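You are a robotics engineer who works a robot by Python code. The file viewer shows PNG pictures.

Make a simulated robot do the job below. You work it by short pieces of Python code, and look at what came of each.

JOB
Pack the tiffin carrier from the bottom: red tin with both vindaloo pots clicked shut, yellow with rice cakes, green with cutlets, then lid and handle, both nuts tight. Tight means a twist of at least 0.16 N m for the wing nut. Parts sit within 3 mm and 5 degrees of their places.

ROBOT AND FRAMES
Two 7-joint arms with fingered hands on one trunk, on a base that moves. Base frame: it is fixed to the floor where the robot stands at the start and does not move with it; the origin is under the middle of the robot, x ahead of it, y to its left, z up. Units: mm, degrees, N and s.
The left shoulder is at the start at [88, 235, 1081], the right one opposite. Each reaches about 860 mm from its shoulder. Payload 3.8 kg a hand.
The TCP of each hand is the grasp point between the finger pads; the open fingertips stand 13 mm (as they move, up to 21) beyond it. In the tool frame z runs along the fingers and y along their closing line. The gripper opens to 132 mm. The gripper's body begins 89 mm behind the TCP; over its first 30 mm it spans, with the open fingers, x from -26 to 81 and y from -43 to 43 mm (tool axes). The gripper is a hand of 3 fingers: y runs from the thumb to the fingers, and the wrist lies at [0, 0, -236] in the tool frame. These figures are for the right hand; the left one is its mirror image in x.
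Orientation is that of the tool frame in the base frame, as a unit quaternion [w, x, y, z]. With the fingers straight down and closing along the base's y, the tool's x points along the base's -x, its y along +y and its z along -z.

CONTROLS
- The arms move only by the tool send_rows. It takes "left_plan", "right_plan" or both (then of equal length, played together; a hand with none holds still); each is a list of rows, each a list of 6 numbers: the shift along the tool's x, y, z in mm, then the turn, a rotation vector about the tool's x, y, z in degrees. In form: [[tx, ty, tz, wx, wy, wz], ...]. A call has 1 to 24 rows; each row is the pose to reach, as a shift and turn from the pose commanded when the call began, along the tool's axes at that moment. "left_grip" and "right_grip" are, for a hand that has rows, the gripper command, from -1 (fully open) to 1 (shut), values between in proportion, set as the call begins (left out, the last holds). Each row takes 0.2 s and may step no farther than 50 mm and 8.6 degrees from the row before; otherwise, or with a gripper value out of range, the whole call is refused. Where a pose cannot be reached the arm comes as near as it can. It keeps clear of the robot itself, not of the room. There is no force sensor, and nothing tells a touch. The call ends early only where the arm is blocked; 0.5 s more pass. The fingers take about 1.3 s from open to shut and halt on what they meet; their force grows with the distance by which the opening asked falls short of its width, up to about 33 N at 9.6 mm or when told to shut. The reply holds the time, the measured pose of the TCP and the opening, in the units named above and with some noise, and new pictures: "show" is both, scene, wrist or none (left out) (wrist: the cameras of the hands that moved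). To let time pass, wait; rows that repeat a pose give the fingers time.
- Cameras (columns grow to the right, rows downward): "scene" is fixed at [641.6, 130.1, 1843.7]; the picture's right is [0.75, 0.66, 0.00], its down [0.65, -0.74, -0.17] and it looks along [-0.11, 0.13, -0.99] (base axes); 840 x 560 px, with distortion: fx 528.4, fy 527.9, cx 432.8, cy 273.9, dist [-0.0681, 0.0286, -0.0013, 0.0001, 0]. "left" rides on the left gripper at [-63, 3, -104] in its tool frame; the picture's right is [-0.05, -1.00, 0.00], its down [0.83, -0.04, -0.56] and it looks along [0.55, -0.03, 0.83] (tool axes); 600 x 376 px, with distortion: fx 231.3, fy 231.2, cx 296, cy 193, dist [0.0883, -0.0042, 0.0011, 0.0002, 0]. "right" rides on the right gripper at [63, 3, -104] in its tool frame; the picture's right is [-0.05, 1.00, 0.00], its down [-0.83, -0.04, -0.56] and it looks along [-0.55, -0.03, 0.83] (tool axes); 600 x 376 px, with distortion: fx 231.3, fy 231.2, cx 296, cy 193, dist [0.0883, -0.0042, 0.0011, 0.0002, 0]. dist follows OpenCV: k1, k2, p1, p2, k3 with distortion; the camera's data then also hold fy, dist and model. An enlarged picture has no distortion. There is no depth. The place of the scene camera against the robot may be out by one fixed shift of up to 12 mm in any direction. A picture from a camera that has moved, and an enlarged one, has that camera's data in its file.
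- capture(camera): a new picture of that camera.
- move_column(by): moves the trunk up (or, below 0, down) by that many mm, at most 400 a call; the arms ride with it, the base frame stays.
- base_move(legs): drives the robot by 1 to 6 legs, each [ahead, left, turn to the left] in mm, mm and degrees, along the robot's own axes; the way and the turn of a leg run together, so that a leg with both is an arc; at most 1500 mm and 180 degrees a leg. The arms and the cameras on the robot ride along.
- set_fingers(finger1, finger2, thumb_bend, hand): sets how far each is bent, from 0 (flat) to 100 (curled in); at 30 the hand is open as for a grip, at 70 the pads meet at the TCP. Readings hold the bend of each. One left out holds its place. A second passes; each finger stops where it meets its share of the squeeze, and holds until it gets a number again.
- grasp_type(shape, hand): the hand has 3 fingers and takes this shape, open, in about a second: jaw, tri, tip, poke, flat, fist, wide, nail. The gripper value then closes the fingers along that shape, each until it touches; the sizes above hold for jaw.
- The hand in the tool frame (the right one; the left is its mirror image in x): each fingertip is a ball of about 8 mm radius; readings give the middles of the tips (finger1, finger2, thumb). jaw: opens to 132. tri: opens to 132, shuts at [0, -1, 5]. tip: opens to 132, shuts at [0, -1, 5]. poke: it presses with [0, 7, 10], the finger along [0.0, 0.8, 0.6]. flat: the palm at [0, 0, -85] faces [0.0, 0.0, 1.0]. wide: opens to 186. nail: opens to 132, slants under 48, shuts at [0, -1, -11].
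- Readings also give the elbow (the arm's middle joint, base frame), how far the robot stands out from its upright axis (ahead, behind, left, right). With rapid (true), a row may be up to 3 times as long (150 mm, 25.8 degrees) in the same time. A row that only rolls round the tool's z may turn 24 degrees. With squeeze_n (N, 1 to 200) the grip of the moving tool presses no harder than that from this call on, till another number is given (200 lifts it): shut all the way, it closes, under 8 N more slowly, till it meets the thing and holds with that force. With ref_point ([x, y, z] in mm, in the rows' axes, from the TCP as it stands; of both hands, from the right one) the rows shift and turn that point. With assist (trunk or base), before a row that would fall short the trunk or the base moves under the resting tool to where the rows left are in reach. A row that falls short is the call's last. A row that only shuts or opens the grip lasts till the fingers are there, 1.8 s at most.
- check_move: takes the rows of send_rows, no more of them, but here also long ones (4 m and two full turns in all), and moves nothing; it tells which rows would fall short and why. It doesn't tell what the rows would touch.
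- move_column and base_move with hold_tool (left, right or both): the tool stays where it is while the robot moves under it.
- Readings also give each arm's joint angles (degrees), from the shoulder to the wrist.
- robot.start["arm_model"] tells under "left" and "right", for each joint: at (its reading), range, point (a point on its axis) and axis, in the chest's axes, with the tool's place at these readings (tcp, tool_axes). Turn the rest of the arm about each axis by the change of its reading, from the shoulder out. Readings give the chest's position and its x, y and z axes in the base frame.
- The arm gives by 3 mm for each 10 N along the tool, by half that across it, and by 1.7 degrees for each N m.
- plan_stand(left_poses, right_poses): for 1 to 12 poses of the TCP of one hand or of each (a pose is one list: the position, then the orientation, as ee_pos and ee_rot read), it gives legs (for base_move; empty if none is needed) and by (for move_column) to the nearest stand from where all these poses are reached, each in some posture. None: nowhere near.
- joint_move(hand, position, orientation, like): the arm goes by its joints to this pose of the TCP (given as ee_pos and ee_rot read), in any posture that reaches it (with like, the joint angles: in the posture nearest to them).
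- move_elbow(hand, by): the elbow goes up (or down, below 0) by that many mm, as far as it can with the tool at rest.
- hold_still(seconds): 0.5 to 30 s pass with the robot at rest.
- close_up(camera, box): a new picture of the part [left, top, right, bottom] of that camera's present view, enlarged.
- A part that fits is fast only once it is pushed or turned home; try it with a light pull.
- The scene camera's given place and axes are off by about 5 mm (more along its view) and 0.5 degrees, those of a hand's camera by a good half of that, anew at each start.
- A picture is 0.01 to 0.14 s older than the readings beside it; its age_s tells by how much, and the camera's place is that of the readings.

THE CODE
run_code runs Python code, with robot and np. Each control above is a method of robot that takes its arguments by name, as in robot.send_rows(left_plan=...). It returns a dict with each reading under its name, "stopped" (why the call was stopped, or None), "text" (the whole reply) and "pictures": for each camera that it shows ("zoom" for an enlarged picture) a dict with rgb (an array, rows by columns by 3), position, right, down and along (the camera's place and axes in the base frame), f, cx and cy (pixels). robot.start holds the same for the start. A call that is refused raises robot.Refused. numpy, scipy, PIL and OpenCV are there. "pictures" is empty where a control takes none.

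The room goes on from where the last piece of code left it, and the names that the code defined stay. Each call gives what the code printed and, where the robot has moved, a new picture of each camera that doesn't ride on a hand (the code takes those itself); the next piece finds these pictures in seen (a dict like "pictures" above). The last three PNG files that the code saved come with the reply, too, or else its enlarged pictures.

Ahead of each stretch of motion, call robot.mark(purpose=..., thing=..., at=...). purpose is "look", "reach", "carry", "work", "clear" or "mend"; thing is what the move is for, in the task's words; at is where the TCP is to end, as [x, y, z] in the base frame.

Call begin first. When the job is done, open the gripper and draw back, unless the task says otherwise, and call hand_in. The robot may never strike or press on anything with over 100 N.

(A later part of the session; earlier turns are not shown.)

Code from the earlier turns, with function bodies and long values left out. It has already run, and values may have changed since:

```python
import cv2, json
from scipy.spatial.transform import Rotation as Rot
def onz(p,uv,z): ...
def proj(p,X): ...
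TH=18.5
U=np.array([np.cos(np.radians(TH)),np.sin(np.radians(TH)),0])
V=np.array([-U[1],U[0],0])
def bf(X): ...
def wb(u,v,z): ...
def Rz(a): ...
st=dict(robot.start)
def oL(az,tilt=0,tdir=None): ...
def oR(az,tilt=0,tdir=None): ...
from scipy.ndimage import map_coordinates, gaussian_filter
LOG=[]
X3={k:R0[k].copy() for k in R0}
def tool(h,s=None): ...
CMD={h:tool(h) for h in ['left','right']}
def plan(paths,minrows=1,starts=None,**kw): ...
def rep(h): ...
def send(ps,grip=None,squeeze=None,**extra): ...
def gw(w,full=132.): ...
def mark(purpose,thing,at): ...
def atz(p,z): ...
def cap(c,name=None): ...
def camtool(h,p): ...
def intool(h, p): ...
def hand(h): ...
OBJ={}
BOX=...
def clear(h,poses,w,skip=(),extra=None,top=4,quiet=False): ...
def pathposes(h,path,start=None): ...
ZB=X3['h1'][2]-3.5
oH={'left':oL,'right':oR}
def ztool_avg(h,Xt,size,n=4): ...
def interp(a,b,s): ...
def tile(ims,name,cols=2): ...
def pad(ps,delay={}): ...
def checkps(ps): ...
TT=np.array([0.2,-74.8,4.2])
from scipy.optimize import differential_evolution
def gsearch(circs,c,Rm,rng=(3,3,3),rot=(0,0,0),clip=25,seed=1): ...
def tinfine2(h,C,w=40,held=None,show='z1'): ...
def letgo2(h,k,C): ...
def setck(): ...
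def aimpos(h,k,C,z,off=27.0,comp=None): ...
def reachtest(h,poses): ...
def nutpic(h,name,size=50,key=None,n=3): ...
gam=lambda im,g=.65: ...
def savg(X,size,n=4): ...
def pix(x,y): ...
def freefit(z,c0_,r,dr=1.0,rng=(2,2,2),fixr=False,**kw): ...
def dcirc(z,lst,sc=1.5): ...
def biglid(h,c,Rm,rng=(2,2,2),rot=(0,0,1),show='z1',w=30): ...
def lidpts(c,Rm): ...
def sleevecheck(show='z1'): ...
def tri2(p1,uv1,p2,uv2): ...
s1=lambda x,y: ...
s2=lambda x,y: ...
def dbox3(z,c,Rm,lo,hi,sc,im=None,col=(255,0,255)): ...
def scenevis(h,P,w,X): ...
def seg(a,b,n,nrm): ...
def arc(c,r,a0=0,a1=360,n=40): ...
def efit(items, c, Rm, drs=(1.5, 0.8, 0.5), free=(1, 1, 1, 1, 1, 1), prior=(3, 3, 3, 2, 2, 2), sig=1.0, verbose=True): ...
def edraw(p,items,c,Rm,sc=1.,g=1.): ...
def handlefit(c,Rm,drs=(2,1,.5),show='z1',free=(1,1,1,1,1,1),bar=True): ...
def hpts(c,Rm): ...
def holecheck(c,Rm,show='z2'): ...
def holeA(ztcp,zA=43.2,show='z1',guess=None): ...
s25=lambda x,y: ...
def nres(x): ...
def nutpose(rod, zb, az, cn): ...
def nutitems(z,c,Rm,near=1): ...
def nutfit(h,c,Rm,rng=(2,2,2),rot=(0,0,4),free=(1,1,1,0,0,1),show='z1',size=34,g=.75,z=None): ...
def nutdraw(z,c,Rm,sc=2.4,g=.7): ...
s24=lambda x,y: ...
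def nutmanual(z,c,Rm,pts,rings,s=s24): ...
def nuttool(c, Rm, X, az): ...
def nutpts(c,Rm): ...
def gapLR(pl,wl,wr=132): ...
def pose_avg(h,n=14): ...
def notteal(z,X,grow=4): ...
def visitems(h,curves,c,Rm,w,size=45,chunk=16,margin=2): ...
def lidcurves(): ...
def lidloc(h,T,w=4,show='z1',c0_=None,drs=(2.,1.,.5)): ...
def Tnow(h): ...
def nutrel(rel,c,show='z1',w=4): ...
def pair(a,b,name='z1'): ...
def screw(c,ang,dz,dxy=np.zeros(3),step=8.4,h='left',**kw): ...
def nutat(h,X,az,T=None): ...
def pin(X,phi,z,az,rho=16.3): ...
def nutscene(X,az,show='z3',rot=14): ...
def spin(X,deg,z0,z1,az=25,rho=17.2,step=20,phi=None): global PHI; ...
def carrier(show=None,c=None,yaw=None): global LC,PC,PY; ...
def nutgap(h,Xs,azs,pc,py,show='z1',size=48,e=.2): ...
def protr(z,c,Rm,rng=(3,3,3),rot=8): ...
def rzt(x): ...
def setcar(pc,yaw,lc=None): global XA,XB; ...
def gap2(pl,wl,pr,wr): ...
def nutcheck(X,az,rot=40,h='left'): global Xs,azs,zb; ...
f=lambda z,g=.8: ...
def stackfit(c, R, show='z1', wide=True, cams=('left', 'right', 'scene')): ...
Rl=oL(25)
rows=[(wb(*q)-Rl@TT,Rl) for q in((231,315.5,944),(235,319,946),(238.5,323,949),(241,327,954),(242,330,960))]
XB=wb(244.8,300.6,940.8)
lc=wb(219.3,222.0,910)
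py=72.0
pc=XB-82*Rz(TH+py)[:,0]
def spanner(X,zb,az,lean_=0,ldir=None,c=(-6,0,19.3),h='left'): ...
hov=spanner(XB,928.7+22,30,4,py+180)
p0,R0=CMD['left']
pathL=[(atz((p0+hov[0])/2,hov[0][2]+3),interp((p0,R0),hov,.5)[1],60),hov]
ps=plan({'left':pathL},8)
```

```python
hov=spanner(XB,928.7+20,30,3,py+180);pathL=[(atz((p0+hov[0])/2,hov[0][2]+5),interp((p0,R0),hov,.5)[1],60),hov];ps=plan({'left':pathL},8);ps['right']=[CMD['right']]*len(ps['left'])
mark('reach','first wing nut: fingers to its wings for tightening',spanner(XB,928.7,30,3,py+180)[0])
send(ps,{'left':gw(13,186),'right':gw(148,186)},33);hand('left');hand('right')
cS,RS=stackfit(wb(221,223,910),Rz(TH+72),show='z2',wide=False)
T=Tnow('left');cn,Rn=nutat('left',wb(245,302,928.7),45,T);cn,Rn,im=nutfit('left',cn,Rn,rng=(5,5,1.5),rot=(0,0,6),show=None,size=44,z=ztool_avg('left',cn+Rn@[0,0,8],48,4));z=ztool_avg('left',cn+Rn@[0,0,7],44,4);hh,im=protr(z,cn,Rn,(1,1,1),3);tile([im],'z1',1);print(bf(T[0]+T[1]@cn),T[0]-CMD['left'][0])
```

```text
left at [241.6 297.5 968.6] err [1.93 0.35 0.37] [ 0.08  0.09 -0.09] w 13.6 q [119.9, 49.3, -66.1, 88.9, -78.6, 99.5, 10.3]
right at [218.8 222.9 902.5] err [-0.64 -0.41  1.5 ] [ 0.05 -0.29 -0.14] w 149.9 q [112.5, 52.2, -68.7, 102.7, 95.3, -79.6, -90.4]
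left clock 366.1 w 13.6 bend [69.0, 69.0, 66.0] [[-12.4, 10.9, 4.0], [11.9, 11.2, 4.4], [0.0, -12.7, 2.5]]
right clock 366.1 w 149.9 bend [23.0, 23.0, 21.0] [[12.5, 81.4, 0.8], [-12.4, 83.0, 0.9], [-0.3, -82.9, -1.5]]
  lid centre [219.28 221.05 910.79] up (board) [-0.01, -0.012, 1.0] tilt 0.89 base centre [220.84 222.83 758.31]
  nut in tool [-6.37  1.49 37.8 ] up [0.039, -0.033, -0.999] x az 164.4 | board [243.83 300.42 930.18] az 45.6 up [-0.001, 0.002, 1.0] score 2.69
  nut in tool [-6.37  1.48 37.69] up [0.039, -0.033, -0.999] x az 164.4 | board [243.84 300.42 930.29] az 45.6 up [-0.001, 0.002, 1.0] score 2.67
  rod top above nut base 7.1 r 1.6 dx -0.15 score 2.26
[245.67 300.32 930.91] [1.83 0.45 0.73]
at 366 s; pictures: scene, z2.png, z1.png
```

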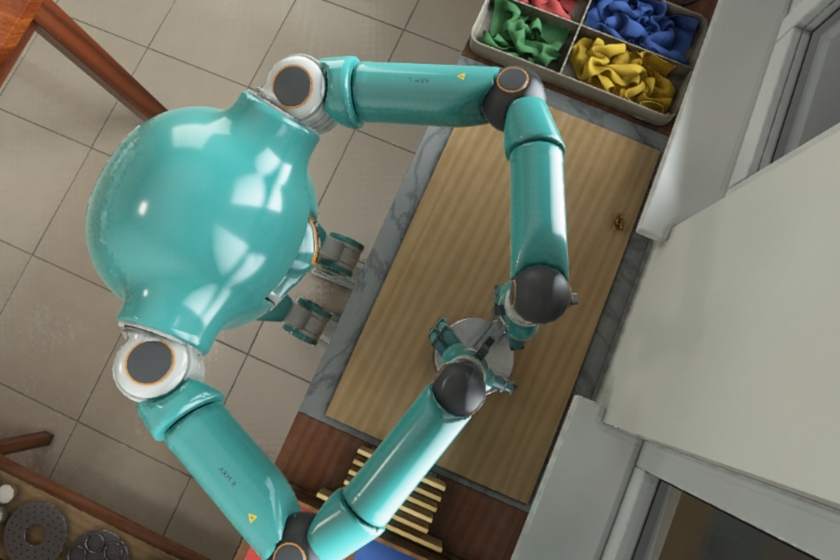

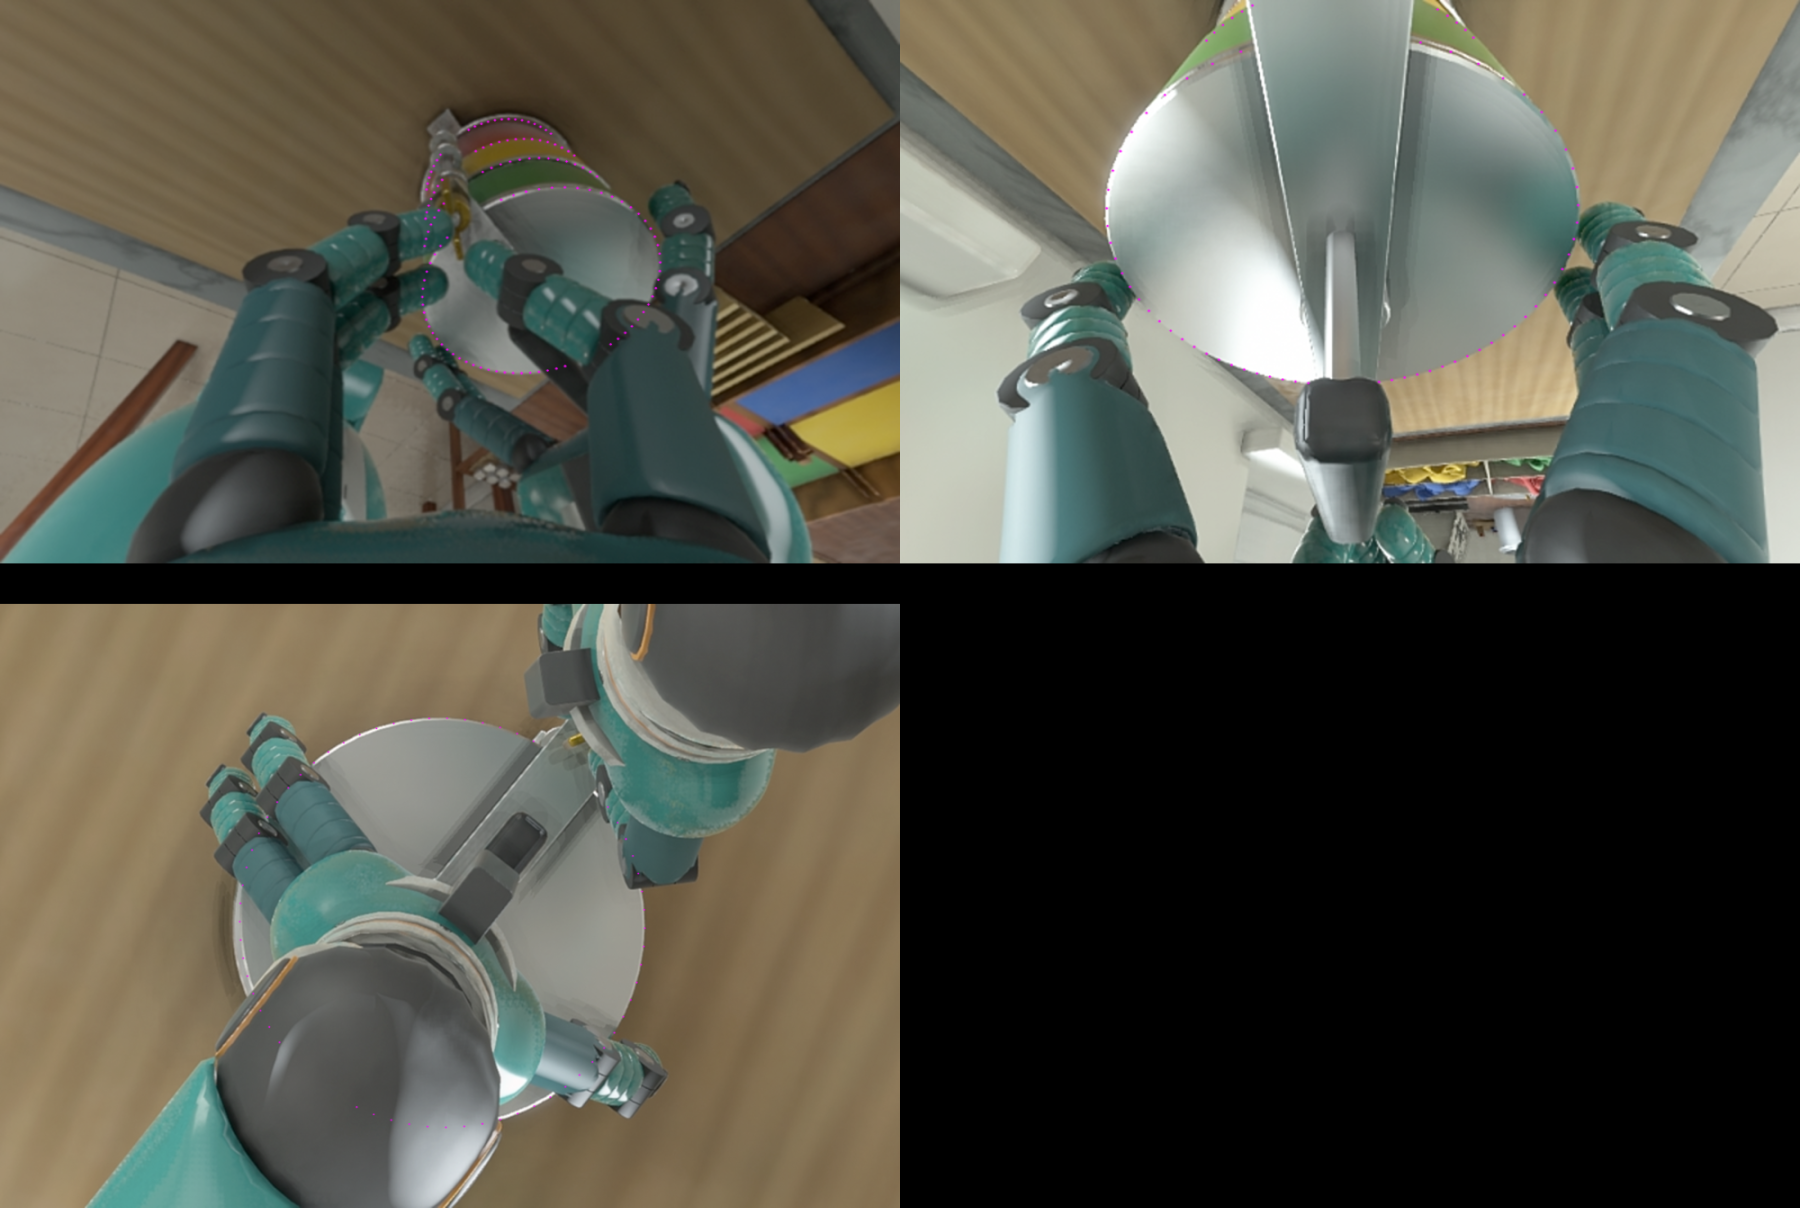

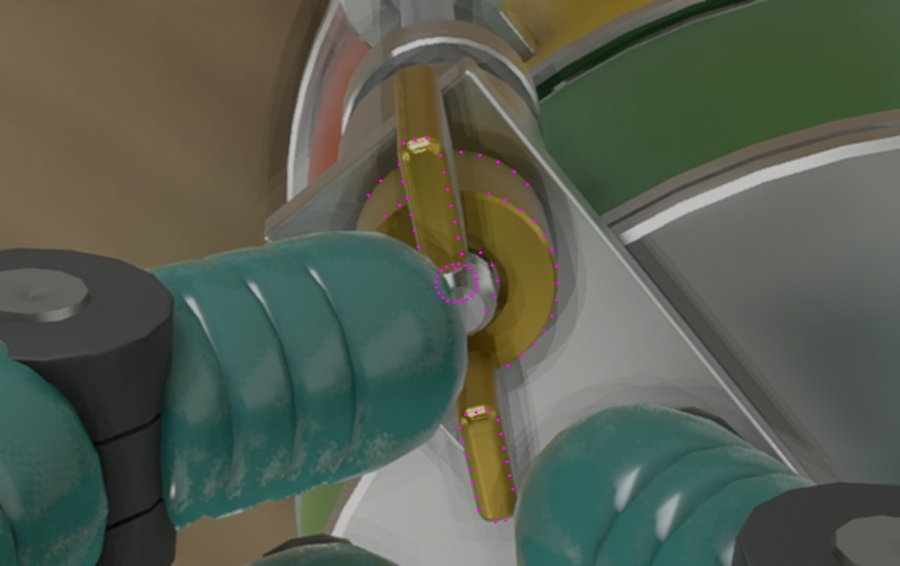

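```python
r=robot.capture(camera='left');print({k:v for k,v in r.items() if k not in('pictures','text')},r['text'][:600])
def balls(h,z,im,sc):
    for t in st[h+'_fingertips']:
        t=np.array(t);d=t-np.array(z['position']);d/=np.linalg.norm(d);a=np.cross(d,[0,1,0]);a/=np.linalg.norm(a);b=np.cross(d,a)
        for q in (proj(z,np.array([t+8*(np.cos(x)*a+np.sin(x)*b) for x in np.arange(0,6.28,.15)]))+.5)*sc: cv2.circle(im,(int(q[0]),int(q[1])),1,(255,255,0),-1)
    return im
z=ztool_avg('left',np.array([0,0,6.]),60,3);im=cv2.resize(gam(z['rgb'],.7),None,fx=2,fy=2,interpolation=cv2.INTER_CUBIC);tile([balls('left',z,im,2)],'z1',1)
for r in LOG:
    if r.get('left_shape')=='wide' and r['left_width']<30: print(r['clock'],r['left_width'],r['left_bend'],r['left_fingertips'])
```

```text
{'stopped': None, 'taken': ''} taken
45.1 27.4 [59.0, 61.0, 63.0] [[-11.8, 26.7, 5.0], [11.7, 22.6, 6.1], [-0.2, -22.0, 4.8]]
46.1 26.8 [61.0, 61.0, 62.0] [[-12.1, 23.1, 4.7], [11.6, 21.4, 6.0], [0.2, -22.7, 4.1]]
50.4 26.8 [61.0, 61.0, 62.0] [[-12.1, 23.1, 4.7], [11.6, 21.4, 6.0], [0.2, -22.7, 4.1]]
56.9 23.3 [64.0, 64.0, 63.0] [[-11.5, 18.0, 5.2], [12.3, 17.3, 4.9], [0.1, -19.2, 3.1]]
58.0 3.3 [71.0, 69.0, 68.0] [[-11.3, 5.8, 5.0], [11.6, 9.2, 5.2], [0.5, -12.9, 4.2]]
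58.9 0.6 [73.0, 72.0, 72.0] [[-12.0, 0.2, 1.5], [11.6, 3.3, 3.6], [-0.4, -4.2, 1.6]]
60.0 0.0 [73.0, 72.0, 72.0] [[-12.0, 1.1, 3.3], [12.2, 3.2, 3.6], [-0.6, -4.3, 2.6]]
133.3 23.8 [63.0, 63.0, 63.0] [[-11.5, 20.1, 4.8], [11.7, 20.4, 4.7], [-0.2, -20.4, 3.8]]
310.6 16.1 [64.0, 65.0, 65.0] [[-11.8, 17.1, 5.9], [12.6, 17.2, 5.8], [0.8, -18.0, 3.8]]
311.3 15.7 [67.0, 67.0, 66.0] [[-11.9, 13.8, 5.0], [11.7, 12.8, 4.4], [-0.3, -14.1, 2.5]]
312.0 0.6 [70.0, 69.0, 70.0] [[-12.0, 7.5, 5.6], [11.4, 10.0, 5.4], [0.1, -10.4, 3.9]]
313.3 0.0 [71.0, 70.0, 70.0] [[-12.1, 6.1, 5.0], [11.8, 8.6, 5.1], [0.6, -7.5, 3.9]]
317.8 0.0 [71.0, 70.0, 71.0] [[-12.1, 6.1, 5.0], [11.7, 8.4, 5.6], [0.6, -7.5, 3.9]]
319.0 0.0 [70.0, 70.0, 71.0] [[-11.7, 7.0, 5.1], [11.7, 8.4, 5.6], [0.6, -7.5, 3.9]]
320.0 0.0 [70.0, 70.0, 71.0] [[-11.7, 7.0, 5.1], [11.7, 8.4, 5.6], [0.6, -7.5, 3.9]]
320.6 0.0 [70.0, 70.0, 71.0] [[-12.3, 6.5, 6.4], [11.7, 8.4, 5.6], [0.6, -7.5, 3.9]]
324.1 0.0 [69.0, 72.0, 70.0] [[-11.9, 8.7, 6.1], [11.1, 3.5, 4.4], [0.2, -8.9, 3.7]]
325.2 16.4 [65.0, 66.0, 65.0] [[-12.2, 16.9, 5.0], [11.8, 14.3, 4.9], [0.0, -18.2, 3.8]]
326.3 16.3 [65.0, 65.0, 65.0] [[-12.2, 16.9, 5.0], [11.5, 15.8, 4.0], [0.0, -18.2, 3.8]]
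366.1 13.6 [69.0, 69.0, 66.0] [[-12.4, 10.9, 4.0], [11.9, 11.2, 4.4], [0.0, -12.7, 2.5]]
at 366 s; pictures: z1.png
```

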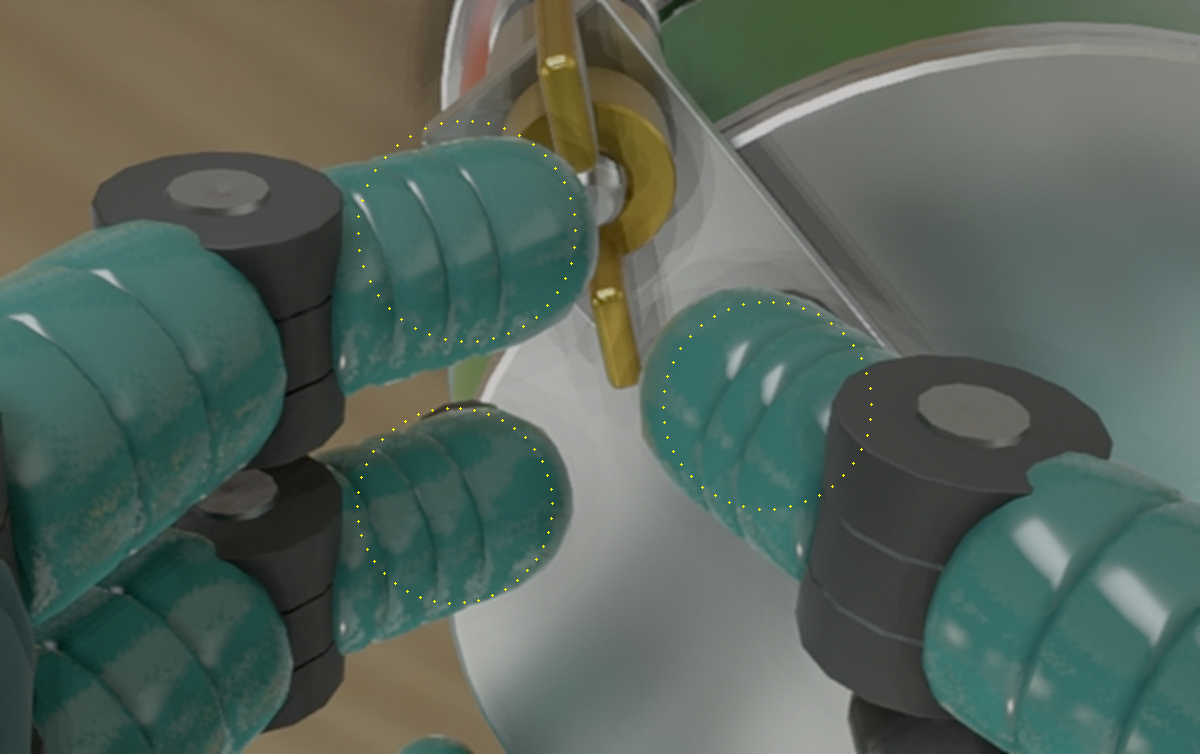

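```python
p0,R0=CMD['left'];Xc=p0+R0@np.array([-5.7,1.5,39.6]);print(bf(Xc));Xc=Xc+0.5*np.array([1.85,.4,0])
tg=spanner(Xc,Xc[2],22,3,py+180,c=(-6,.5,19.3));L=[interp((p0,R0),tg,s) for s in (0,.1,.3,.55,.78,.93,1)]
print([round(float(min(v for k,v in clear('left',[p],19,skip=('nut1','rodBt'),quiet=True))),1) for p in L])
mark('reach','first wing nut: fingers beside its wings; right hand holds the carrier',tg[0])
send({'left':L,'right':[CMD['right']]*len(L)},{'left':gw(19,186),'right':1},33);hand('left');hand('right')
def spcheck(h,X,az,rot=8,show='z1',size=50):
    T=Tnow(h);cn,Rn=nutat(h,X,az,T);z=ztool_avg(h,cn+Rn@[0,0,10],size,4);cn,Rn,im=nutfit(h,cn,Rn,rng=(3,3,1.2),rot=(0,0,rot),show=None,z=z);Rw=T[1]@Rn;Tc=camtool(h,cap(h))
    e=np.degrees(Rot.from_matrix(Tc[1]@CMD[h][1].T).as_rotvec())[2];e2=np.degrees(Rot.from_matrix(tool(h)[1]@CMD[h][1].T).as_rotvec())[2]
    a=(np.degrees(np.arctan2(Rw[1,0],Rw[0,0]))-TH+180)%360-180;print('  nut',bf(T[0]+T[1]@cn),'az',round(a,1),'| yaw error cam',round(e,3),'reading',round(e2,3));tile([balls(h,z,im,1.5)],show,1);return cn,Rn,a
cn,Rn,a=spcheck('left',wb(245,300.4,928.7),45.5)
```

```text
[243.22 300.01 928.41]
[12.8, 12.2, 11.0, 9.6, 8.2, 7.4, 7.1]
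left at [238.4 299.6 946.8] err [-1.12  1.89 -1.12] [-0.01 -0.11 -0.11] w 19.2 q [117.5, 49.4, -66.3, 91.2, -80.4, 97.8, 3.4]
right at [219.2 223.  901.9] err [-0.24 -0.21  0.9 ] [-0.1  -0.64 -0.02] w 127.7 q [112.7, 52.2, -68.7, 102.9, 95.0, -79.6, -90.2]
left clock 368.8 w 19.2 bend [64.0, 64.0, 64.0] [[-12.0, 16.6, 5.0], [12.3, 17.6, 5.1], [0.3, -19.8, 3.5]]
right clock 368.8 w 127.7 bend [32.0, 32.0, 31.0] [[11.9, 71.1, 4.9], [-12.3, 70.0, 6.8], [1.0, -76.3, 2.5]]
  nut in tool [-7.38 -0.22 18.78] up [0.032, -0.04, -0.999] x az 157.7 | board [245.48 299.05 928.93] az 44.4 up [0.001, 0.001, 1.0] score 2.66
  nut [245.09 301.05 928.99] az 44.3 | yaw error cam -0.065 reading -0.11
at 369 s; pictures: scene, z1.png
```

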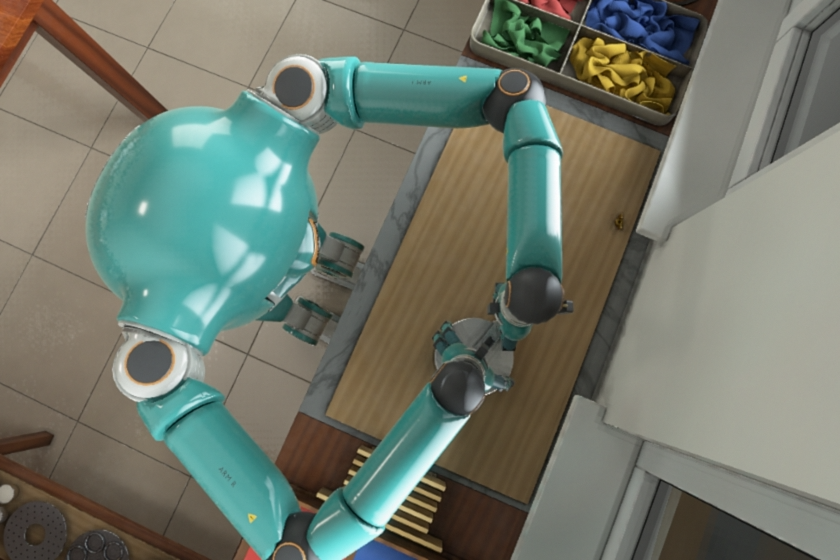

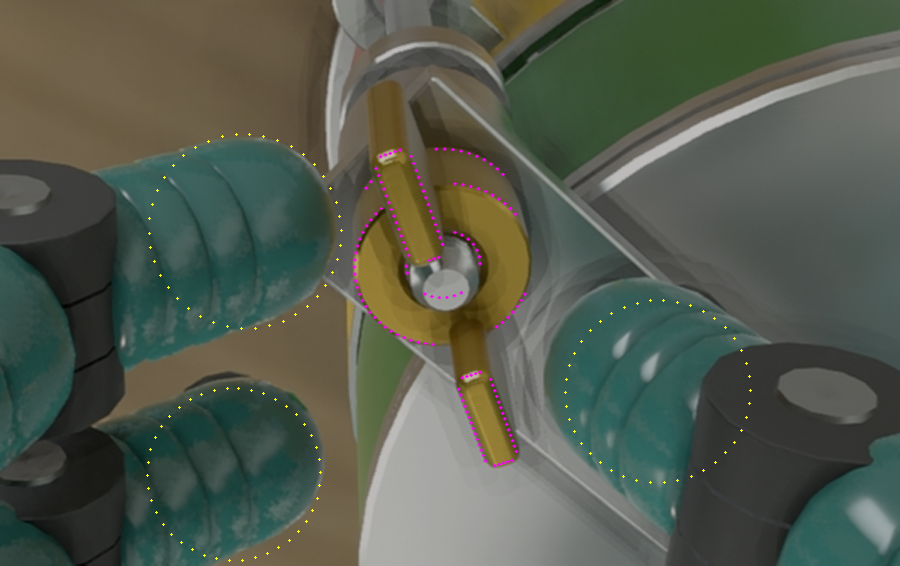

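```python
p0,R0=CMD['left'];tg=(p0+R0@np.array([-1.3,-.3,-1.2]),R0)
mark('work','first wing nut: tighten',tg[0])
send({'left':[tg]*4},{'left':gw(5,186)},33);hand('left');hand('right')
cn,Rn,a=spcheck('left',wb(245,301,928.7),35,rot=16)
```

```text
left at [240.6 297.3 949.6] err [ 0.49 -0.29  0.51] [0.06 0.04 0.1 ] w 8.2 q [117.7, 49.1, -66.3, 90.4, -80.4, 98.0, 3.3]
left clock 370.1 w 8.2 bend [68.0, 72.0, 68.0] [[-12.4, 12.4, 4.8], [11.9, 4.2, 1.6], [0.7, -9.5, 3.3]]
right clock 370.1 w 127.7 bend [32.0, 32.0, 31.0] [[11.9, 71.1, 4.9], [-12.3, 70.0, 6.8], [1.0, -76.3, 2.5]]
  nut in tool [-5.77  1.56 20.31] up [0.033, -0.039, -0.999] x az 162.5 | board [244.64 300.28 928.56] az 39.6 up [0.0, 0.001, 1.0] score 2.51
  nut [245.27 299.57 929.11] az 39.7 | yaw error cam 0.198 reading 0.101
at 370 s; pictures: scene, z1.png
```

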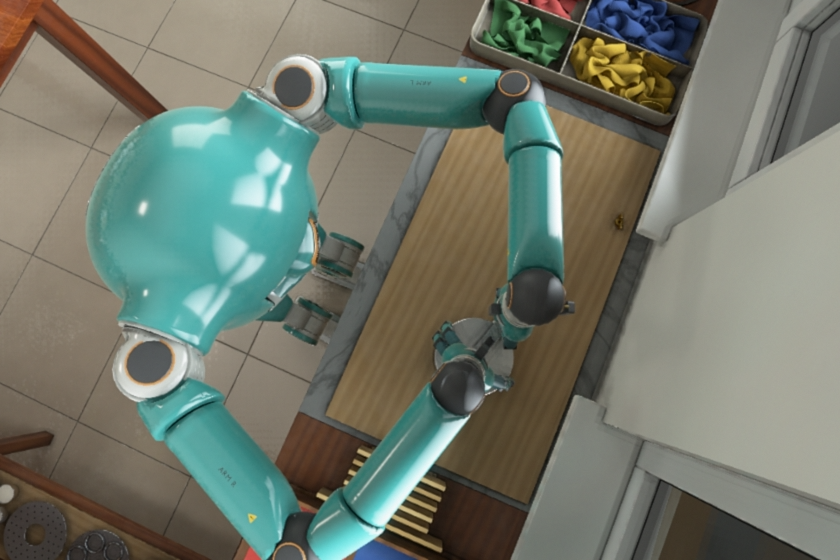

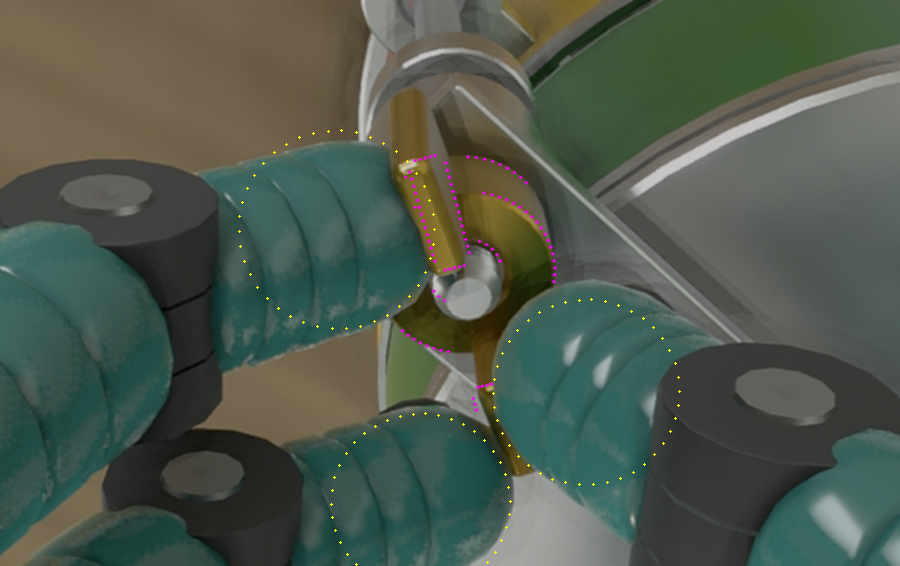

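```python
ZP={};ZP[0]=ztool_avg('left',np.array([-6,1,14.]),44,4);TP={0:camtool('left',cap('left'))}
rows=screw((-6,1,19),4,0,step=1.4)
send({'left':rows+rows[-1:]},{'left':1},33);hand('left');hand('right')
cn,Rn,a=spcheck('left',wb(245,300,928.7),44,rot=5,show='z2')
ZP[1]=ztool_avg('left',np.array([-6,1,14.]),44,4);TP[1]=camtool('left',cap('left'))
tile([cv2.resize(gam(ZP[k]['rgb'],.7),None,fx=1.5,fy=1.5,interpolation=cv2.INTER_CUBIC) for k in (0,1)],'z1',2)
```

```text
left at [240.5 297.1 949.1] err [ 0.74 -0.77  0.01] [ 0.53 -0.01  0.59] w 7.2 q [117.6, 48.8, -66.2, 90.2, -80.5, 98.3, -0.4]
left clock 371.0 w 7.2 bend [68.0, 73.0, 68.0] [[-12.4, 12.4, 4.8], [12.0, 1.6, 1.1], [0.4, -9.4, 2.5]]
right clock 371.0 w 127.7 bend [32.0, 32.0, 31.0] [[11.9, 71.1, 4.9], [-12.3, 70.0, 6.8], [1.0, -76.3, 2.5]]
  nut in tool [-5.86  2.33 19.63] up [0.029, -0.034, -0.999] x az 153.6 | board [244.52 301.11 929.2 ] az 44.4 up [0.003, 0.007, 1.0] score 2.7
  nut [245.53 301.15 928.99] az 44.9 | yaw error cam 0.434 reading 0.587
at 371 s; pictures: scene, z2.png, z1.png
```

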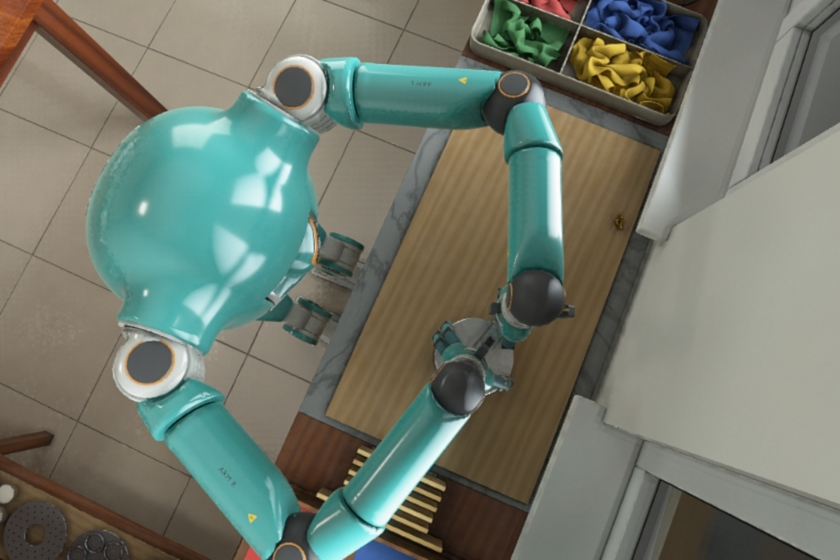

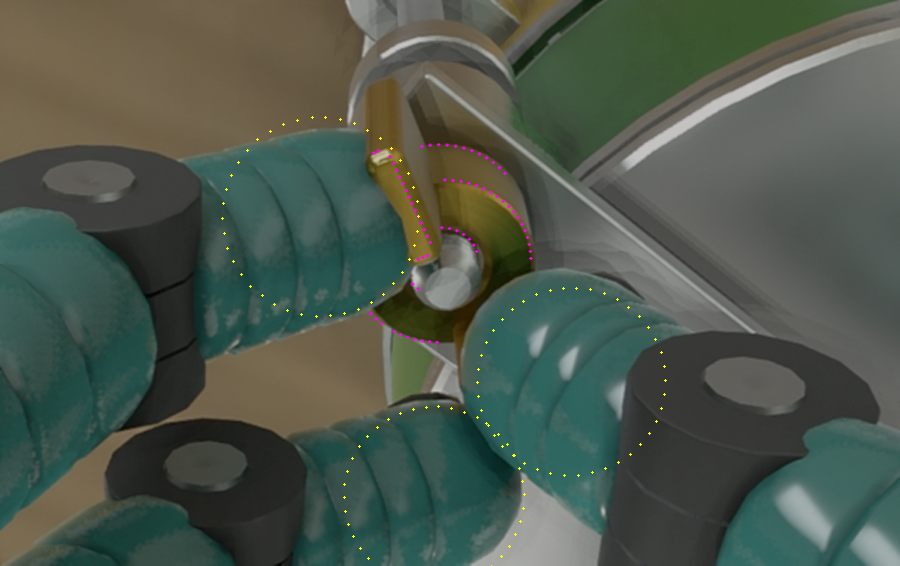

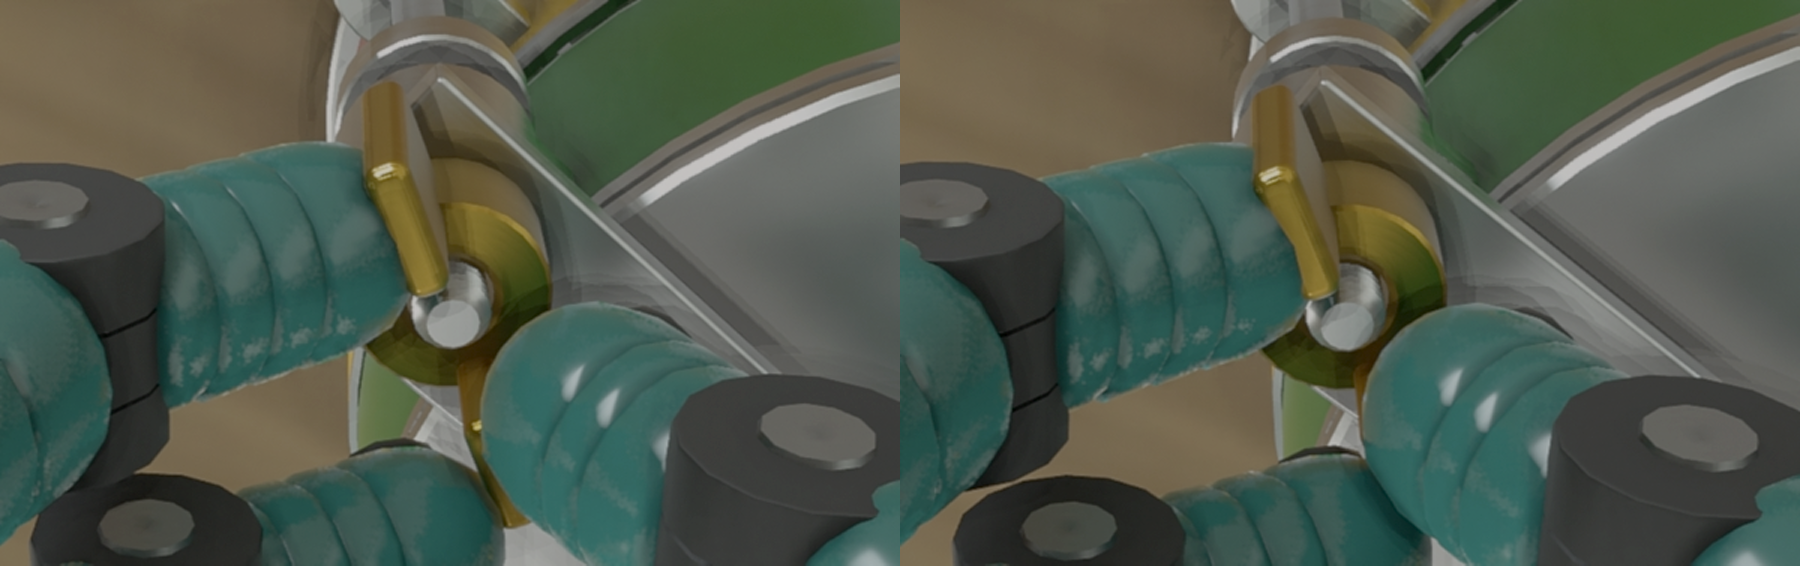

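```python
for k,v in BOX.items(): print(k,np.round(v,1).tolist())
X2,az2=nutscene(wb(406.45,607.1,ZB),107,show='z3',rot=8)
z=savg(wb(420,590,780),330,3);im=cv2.resize(z['rgb'],None,fx=1.5,fy=1.5,interpolation=cv2.INTER_CUBIC)
lo,hi=BOX['sillL']
for zz,col in((lo[2],(255,0,0)),(hi[2],(0,0,255))):
    P=[wb(lo[0],min(hi[1],800),zz),wb(lo[0],lo[1],zz),wb(lo[0]+60,lo[1],zz)];cv2.polylines(im,[((proj(z,np.array(P))+.5)*1.5).astype(np.int32)],False,col,1)
tile([im],'z1',1)
for az in (170,180,190,197,205,215,230):
    R=oL(az);p=atz(X2,ZB)-R@np.array([0,7,15.8]);print(az,[(k,round(float(v),1)) for k,v in clear('left',[(p+[0,0,d],R) for d in (0,15,30,45,60,80)],40,skip=('nut2','board'),quiet=True)[:2]],reachtest('left',[(CMD['left'][0]+[0,0,80],CMD['left'][1]),(p+[0,0,100],oL(110)),(p+[0,0,60],R),(p,R)])[:110])
```

```text
sillR [[434.0, -600.0, 800.8], [600.0, 232.0, 832.8]]
sillL [[434.0, 575.0, 800.8], [600.0, 1400.0, 832.8]]
wall [[488.0, 195.0, 2.8], [700.0, 605.0, 3002.8]]
rack [[80, -260, 700], [300, -29, 800]]
bin [[-40.0, 850.0, 702.8], [460.0, 1300.0, 862.8]]
rack2 [[40, -260, 700], [300, -45, 900]]
  scene nut [406.19 606.56 757.43] az 106.4
170 [('sillL', 5.6), ('wall', 23.3)] every row is in reach
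180 [('sillL', 4.7), ('wall', 24.8)] every row is in reach
190 [('sillL', -1.5), ('wall', 28.8)] every row is in reach
197 [('sillL', -6.2), ('wall', 32.8)] every row is in reach
205 [('sillL', -11.6), ('wall', 35.1)] left hand would fall short: row 3, 4 (row 3: joint 7 at its end (1 is at the shoulder); short by 10.0 mm and 6
215 [('sillL', -16.7), ('wall', 36.0)] left hand would fall short: row 3, 4 (row 3: joint 7 at its end (1 is at the shoulder); short by 9.0 mm and 54
230 [('sillL', -24.1), ('wall', 29.9)] left hand would fall short: row 3, 4 (row 3: joint 7 at its end (1 is at the shoulder); short by 6.0 mm and 38
at 371 s; pictures: scene, z3.png, z1.png
```

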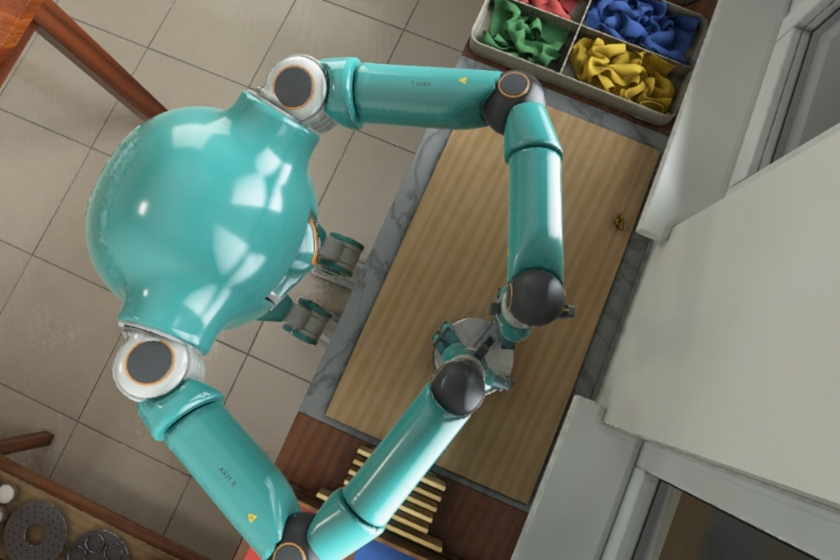

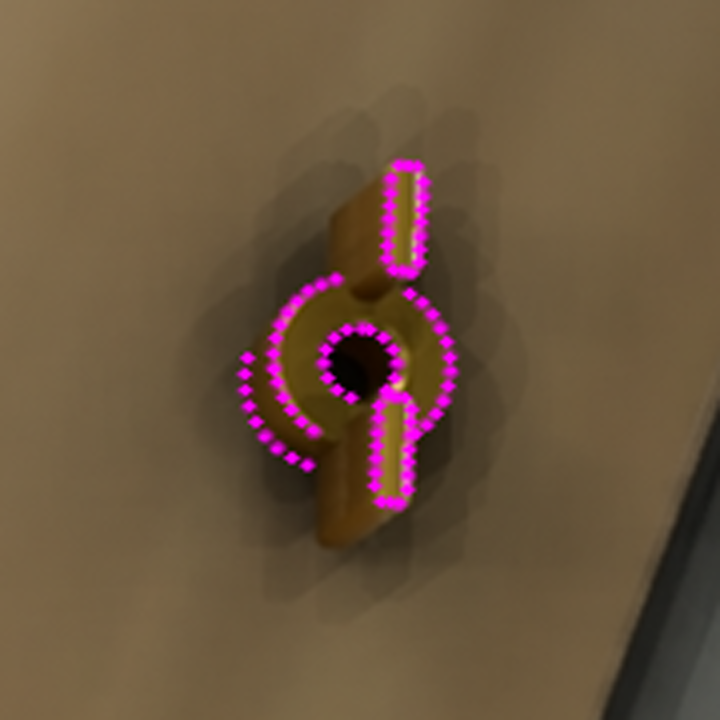

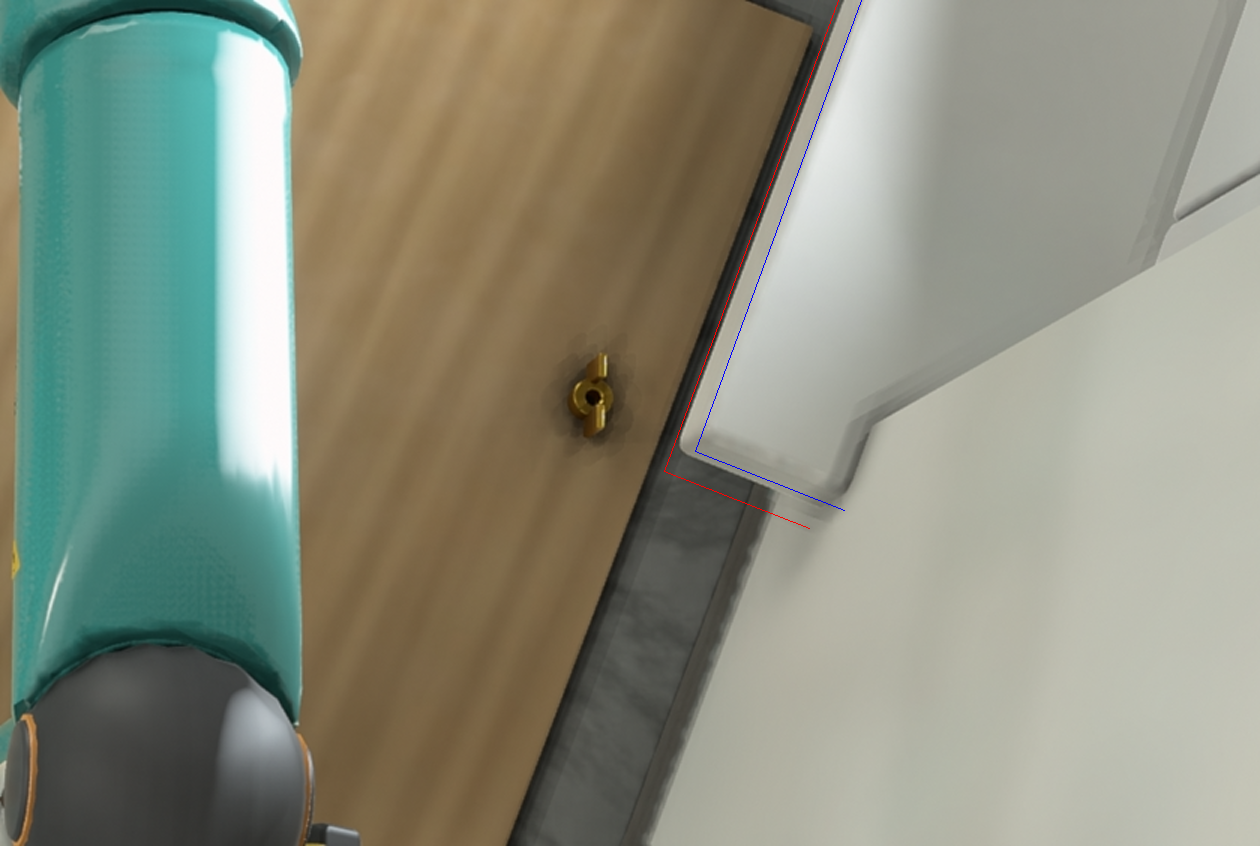

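```python
for nm,uv,zz in (('wall corner',(872,423),832.8),('sill end at wall',(843,492),832.8),('sill bottom corner',(680,448),801.),('window frame',(1172,220),832.8),('wall foot',(772,500),745.)): print(nm,bf(onz(z,np.array(uv)/1.5,zz)))
BOX['sillL']=(np.array([434.5,581,800.8]),np.array([600,1400,832.8]))
for az in (5,10,16.4):
  for ln in (0,3):
    R=oL(az,ln,0) if ln else oL(az);p=atz(X2,ZB)-R@np.array([0,7,15.8]);print(az,ln,[(k,round(float(v),1)) for k,v in clear('left',[(p+[0,0,d],R) for d in (0,15,30,45,60,80,120,160)],42,skip=('nut2','board'),quiet=True)[:2]],reachtest('left',[(CMD['left'][0]+[0,0,80],CMD['left'][1]),(p+[0,0,60],R),(p,R)])[:110])
```

```text
wall corner [493.01 611.65 832.8 ]
sill end at wall [491.4  581.51 832.8 ]
sill bottom corner [436.76 586.11 801.  ]
window frame [574.69 734.   832.8 ]
wall foot [494.12 601.38 745.  ]
5 0 [('wall', -5.8), ('sillL', 7.9)] every row is in reach
5 3 [('wall', 0.7), ('sillL', 10.9)] every row is in reach
10 0 [('wall', -2.7), ('sillL', 11.1)] every row is in reach
10 3 [('wall', 3.0), ('sillL', 13.0)] every row is in reach
16.4 0 [('wall', 3.5), ('sillL', 12.3)] every row is in reach
16.4 3 [('wall', 8.3), ('sillL', 12.8)] every row is in reach
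at 371 s; pictures: scene
```

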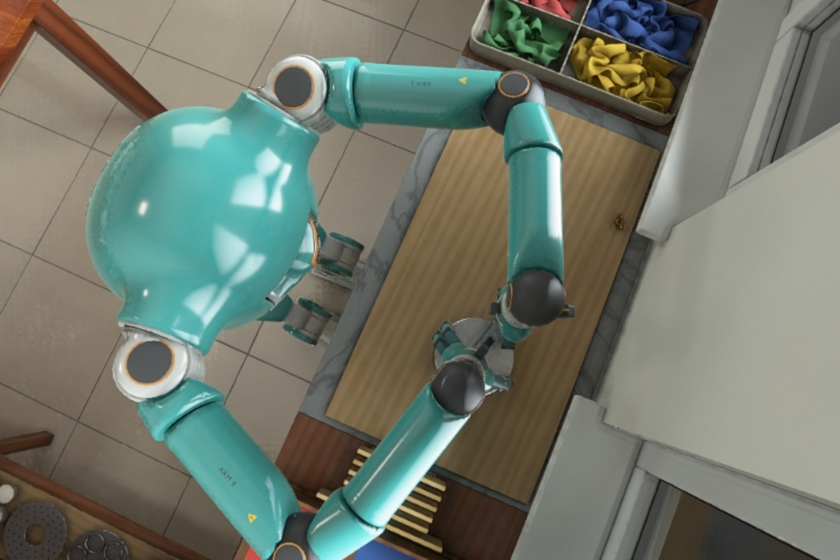

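```python
BOX['wall']=(np.array([491.,195,2.8]),np.array([700,612,3002.8]));BOX['sillL']=(np.array([435.5,582,800.8]),np.array([600,1400,832.8]))
X3['nut2']=X2;AZ2=20.;R2=oL(AZ2,2,0);ZT=ZB+18.5
def push2(phi,rho,X,t=26.5,z=None,R=None):
    R=R2 if R is None else R;p=X+rho*(np.cos(np.radians(phi))*U+np.sin(np.radians(phi))*V)-R@np.array([0,-t,3.5]);return atz(p,ZT if z is None else z),R
hov2=push2(312,19,X2,z=ZT+26)
p0,R0=CMD['left'];d72=Rz(TH+72)[:,0]
pathL=[(p0+[0,0,30]+3*d72,R0,20),(wb(330,470,965),interp((p0,R0),hov2,.6)[1],120),(hov2[0]+[0,0,75]-9*U+4*V,R2,60),hov2]
pr0,Rr0=CMD['right'];WR=(wb(140,-45,1002),oR(340))
pathR=[(pr0-Rr0[:,2]*104,Rr0,35),(wb(175,90,1010),interp((pr0,Rr0),WR,.5)[1],80),WR]
clear('left',pathposes('left',pathL)[20:],36,skip=('nut2',));clear('right',pathposes('right',pathR),152)
ps=pad({'left':plan({'left':pathL})['left'],'right':plan({'right':pathR})['right']},{'right':1})
print(len(ps['left']),[gap2(a,30,b,152) for a,b in list(zip(ps['left'],ps['right']))[:8]]);print([bf(p).round(0).tolist() for p,R in ps['left'][:6]]);checkps(ps)
```

```text
clear left [('sillL', 2.8), ('nut1', 4.0), ('bar10', 6.6), ('bar9', 10.4)]
  clear right [('lid', 4.6), ('gr', 5.9), ('bar0', 9.7), ('bar1', 9.7)]
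19 [23, 30, 47, 75, 118, 160, 206, 254]
[[240.0, 299.0, 961.0], [243.0, 304.0, 973.0], [248.0, 314.0, 978.0], [257.0, 332.0, 976.0], [273.0, 362.0, 974.0], [292.0, 397.0, 971.0]]
19 rows; right hand would fall short: row 15, 16, 17, 18, 19 (row 15: joint 6, 7 at its end (1 is at the shoulder); short by 5.0 mm and 2.0 degrees; another posture of the arm reaches the last pose; with assist the robot looks for a place from which the rows are in reach)
at 371 s; pictures: scene
```

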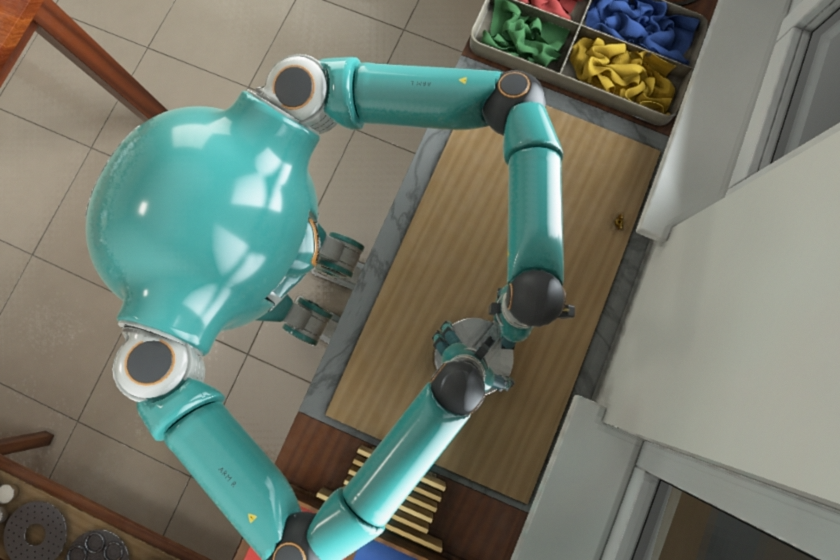

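```python
hov2=push2(297,19,X2,z=ZT+26)
pathL=[(p0+[0,0,32]+3*d72,R0,20),(wb(330,470,965),interp((p0,R0),hov2,.6)[1],120),(hov2[0]+[0,0,75]-9*U+4*V,R2,60),hov2]
WR=(wb(50,22,1000),oR(298));pathR=[(pr0-Rr0[:,2]*106,Rr0,35),(wb(140,100,1012),interp((pr0,Rr0),WR,.5)[1],80),WR]
clear('left',pathposes('left',pathL)[20:],36,skip=('nut2',));clear('right',pathposes('right',pathR),158)
ps=pad({'left':plan({'left':pathL},v0=3)['left'],'right':plan({'right':pathR},v0=3)['right']},{'right':1})
print(len(ps['left']),[gap2(a,30,b,158) for a,b in list(zip(ps['left'],ps['right']))[:8]]);print([bf(p).round(0).tolist() for p,R in ps['left'][:4]],[bf(p).round(0).tolist() for p,R in ps['right'][:4]])
if checkps(ps):
    mark('clear','first wing nut and carrier: let go',p0)
    send({'left':[CMD['left']],'right':[CMD['right']]},{'left':gw(22,186),'right':gw(158,186)},33);hand('left');hand('right')
    cn,Rn,a=spcheck('left',wb(245,300.5,928.7),45,rot=5,show='z2')
```

```text
clear left [('nut1', 5.0), ('bar10', 6.7), ('sillL', 7.7), ('bar9', 10.6)]
  clear right [('lid', 7.2), ('gr', 8.7), ('bar0', 9.7), ('bar1', 9.7)]
17 [23, 26, 43, 66, 107, 152, 200, 256]
[[240.0, 299.0, 958.0], [242.0, 302.0, 973.0], [246.0, 311.0, 979.0], [254.0, 326.0, 979.0]] [[220.0, 223.0, 901.0], [219.0, 221.0, 908.0], [218.0, 216.0, 927.0], [216.0, 209.0, 956.0]]
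17 rows; every row is in reach
left at [239.6 298.3 949.4] err [-0.56  0.13  0.31] [0.38 0.04 0.01] w 22.4 q [117.6, 49.0, -66.1, 90.4, -80.4, 98.4, -0.9]
right at [219.1 223.9 901.9] err [-0.64  0.59  0.9 ] [ 0.05 -0.11 -0.28] w 155.5 q [112.5, 52.2, -68.7, 102.7, 95.3, -79.6, -90.4]
left clock 372.4 w 22.4 bend [63.0, 64.0, 63.0] [[-11.3, 18.7, 5.2], [12.2, 18.4, 5.4], [-0.1, -18.5, 4.1]]
right clock 372.4 w 155.5 bend [17.0, 18.0, 11.0] [[11.6, 86.9, -3.5], [-11.3, 86.5, -2.7], [-0.3, -88.8, -4.5]]
  nut in tool [-6.15  1.61 20.57] up [0.031, -0.035, -0.999] x az 155.9 | board [245.   300.47 928.28] az 42.1 up [0.002, 0.005, 1.0] score 2.68
  nut [244.85 300.05 928.74] az 42.1 | yaw error cam -0.027 reading 0.006
at 372 s; pictures: scene, z2.png
```

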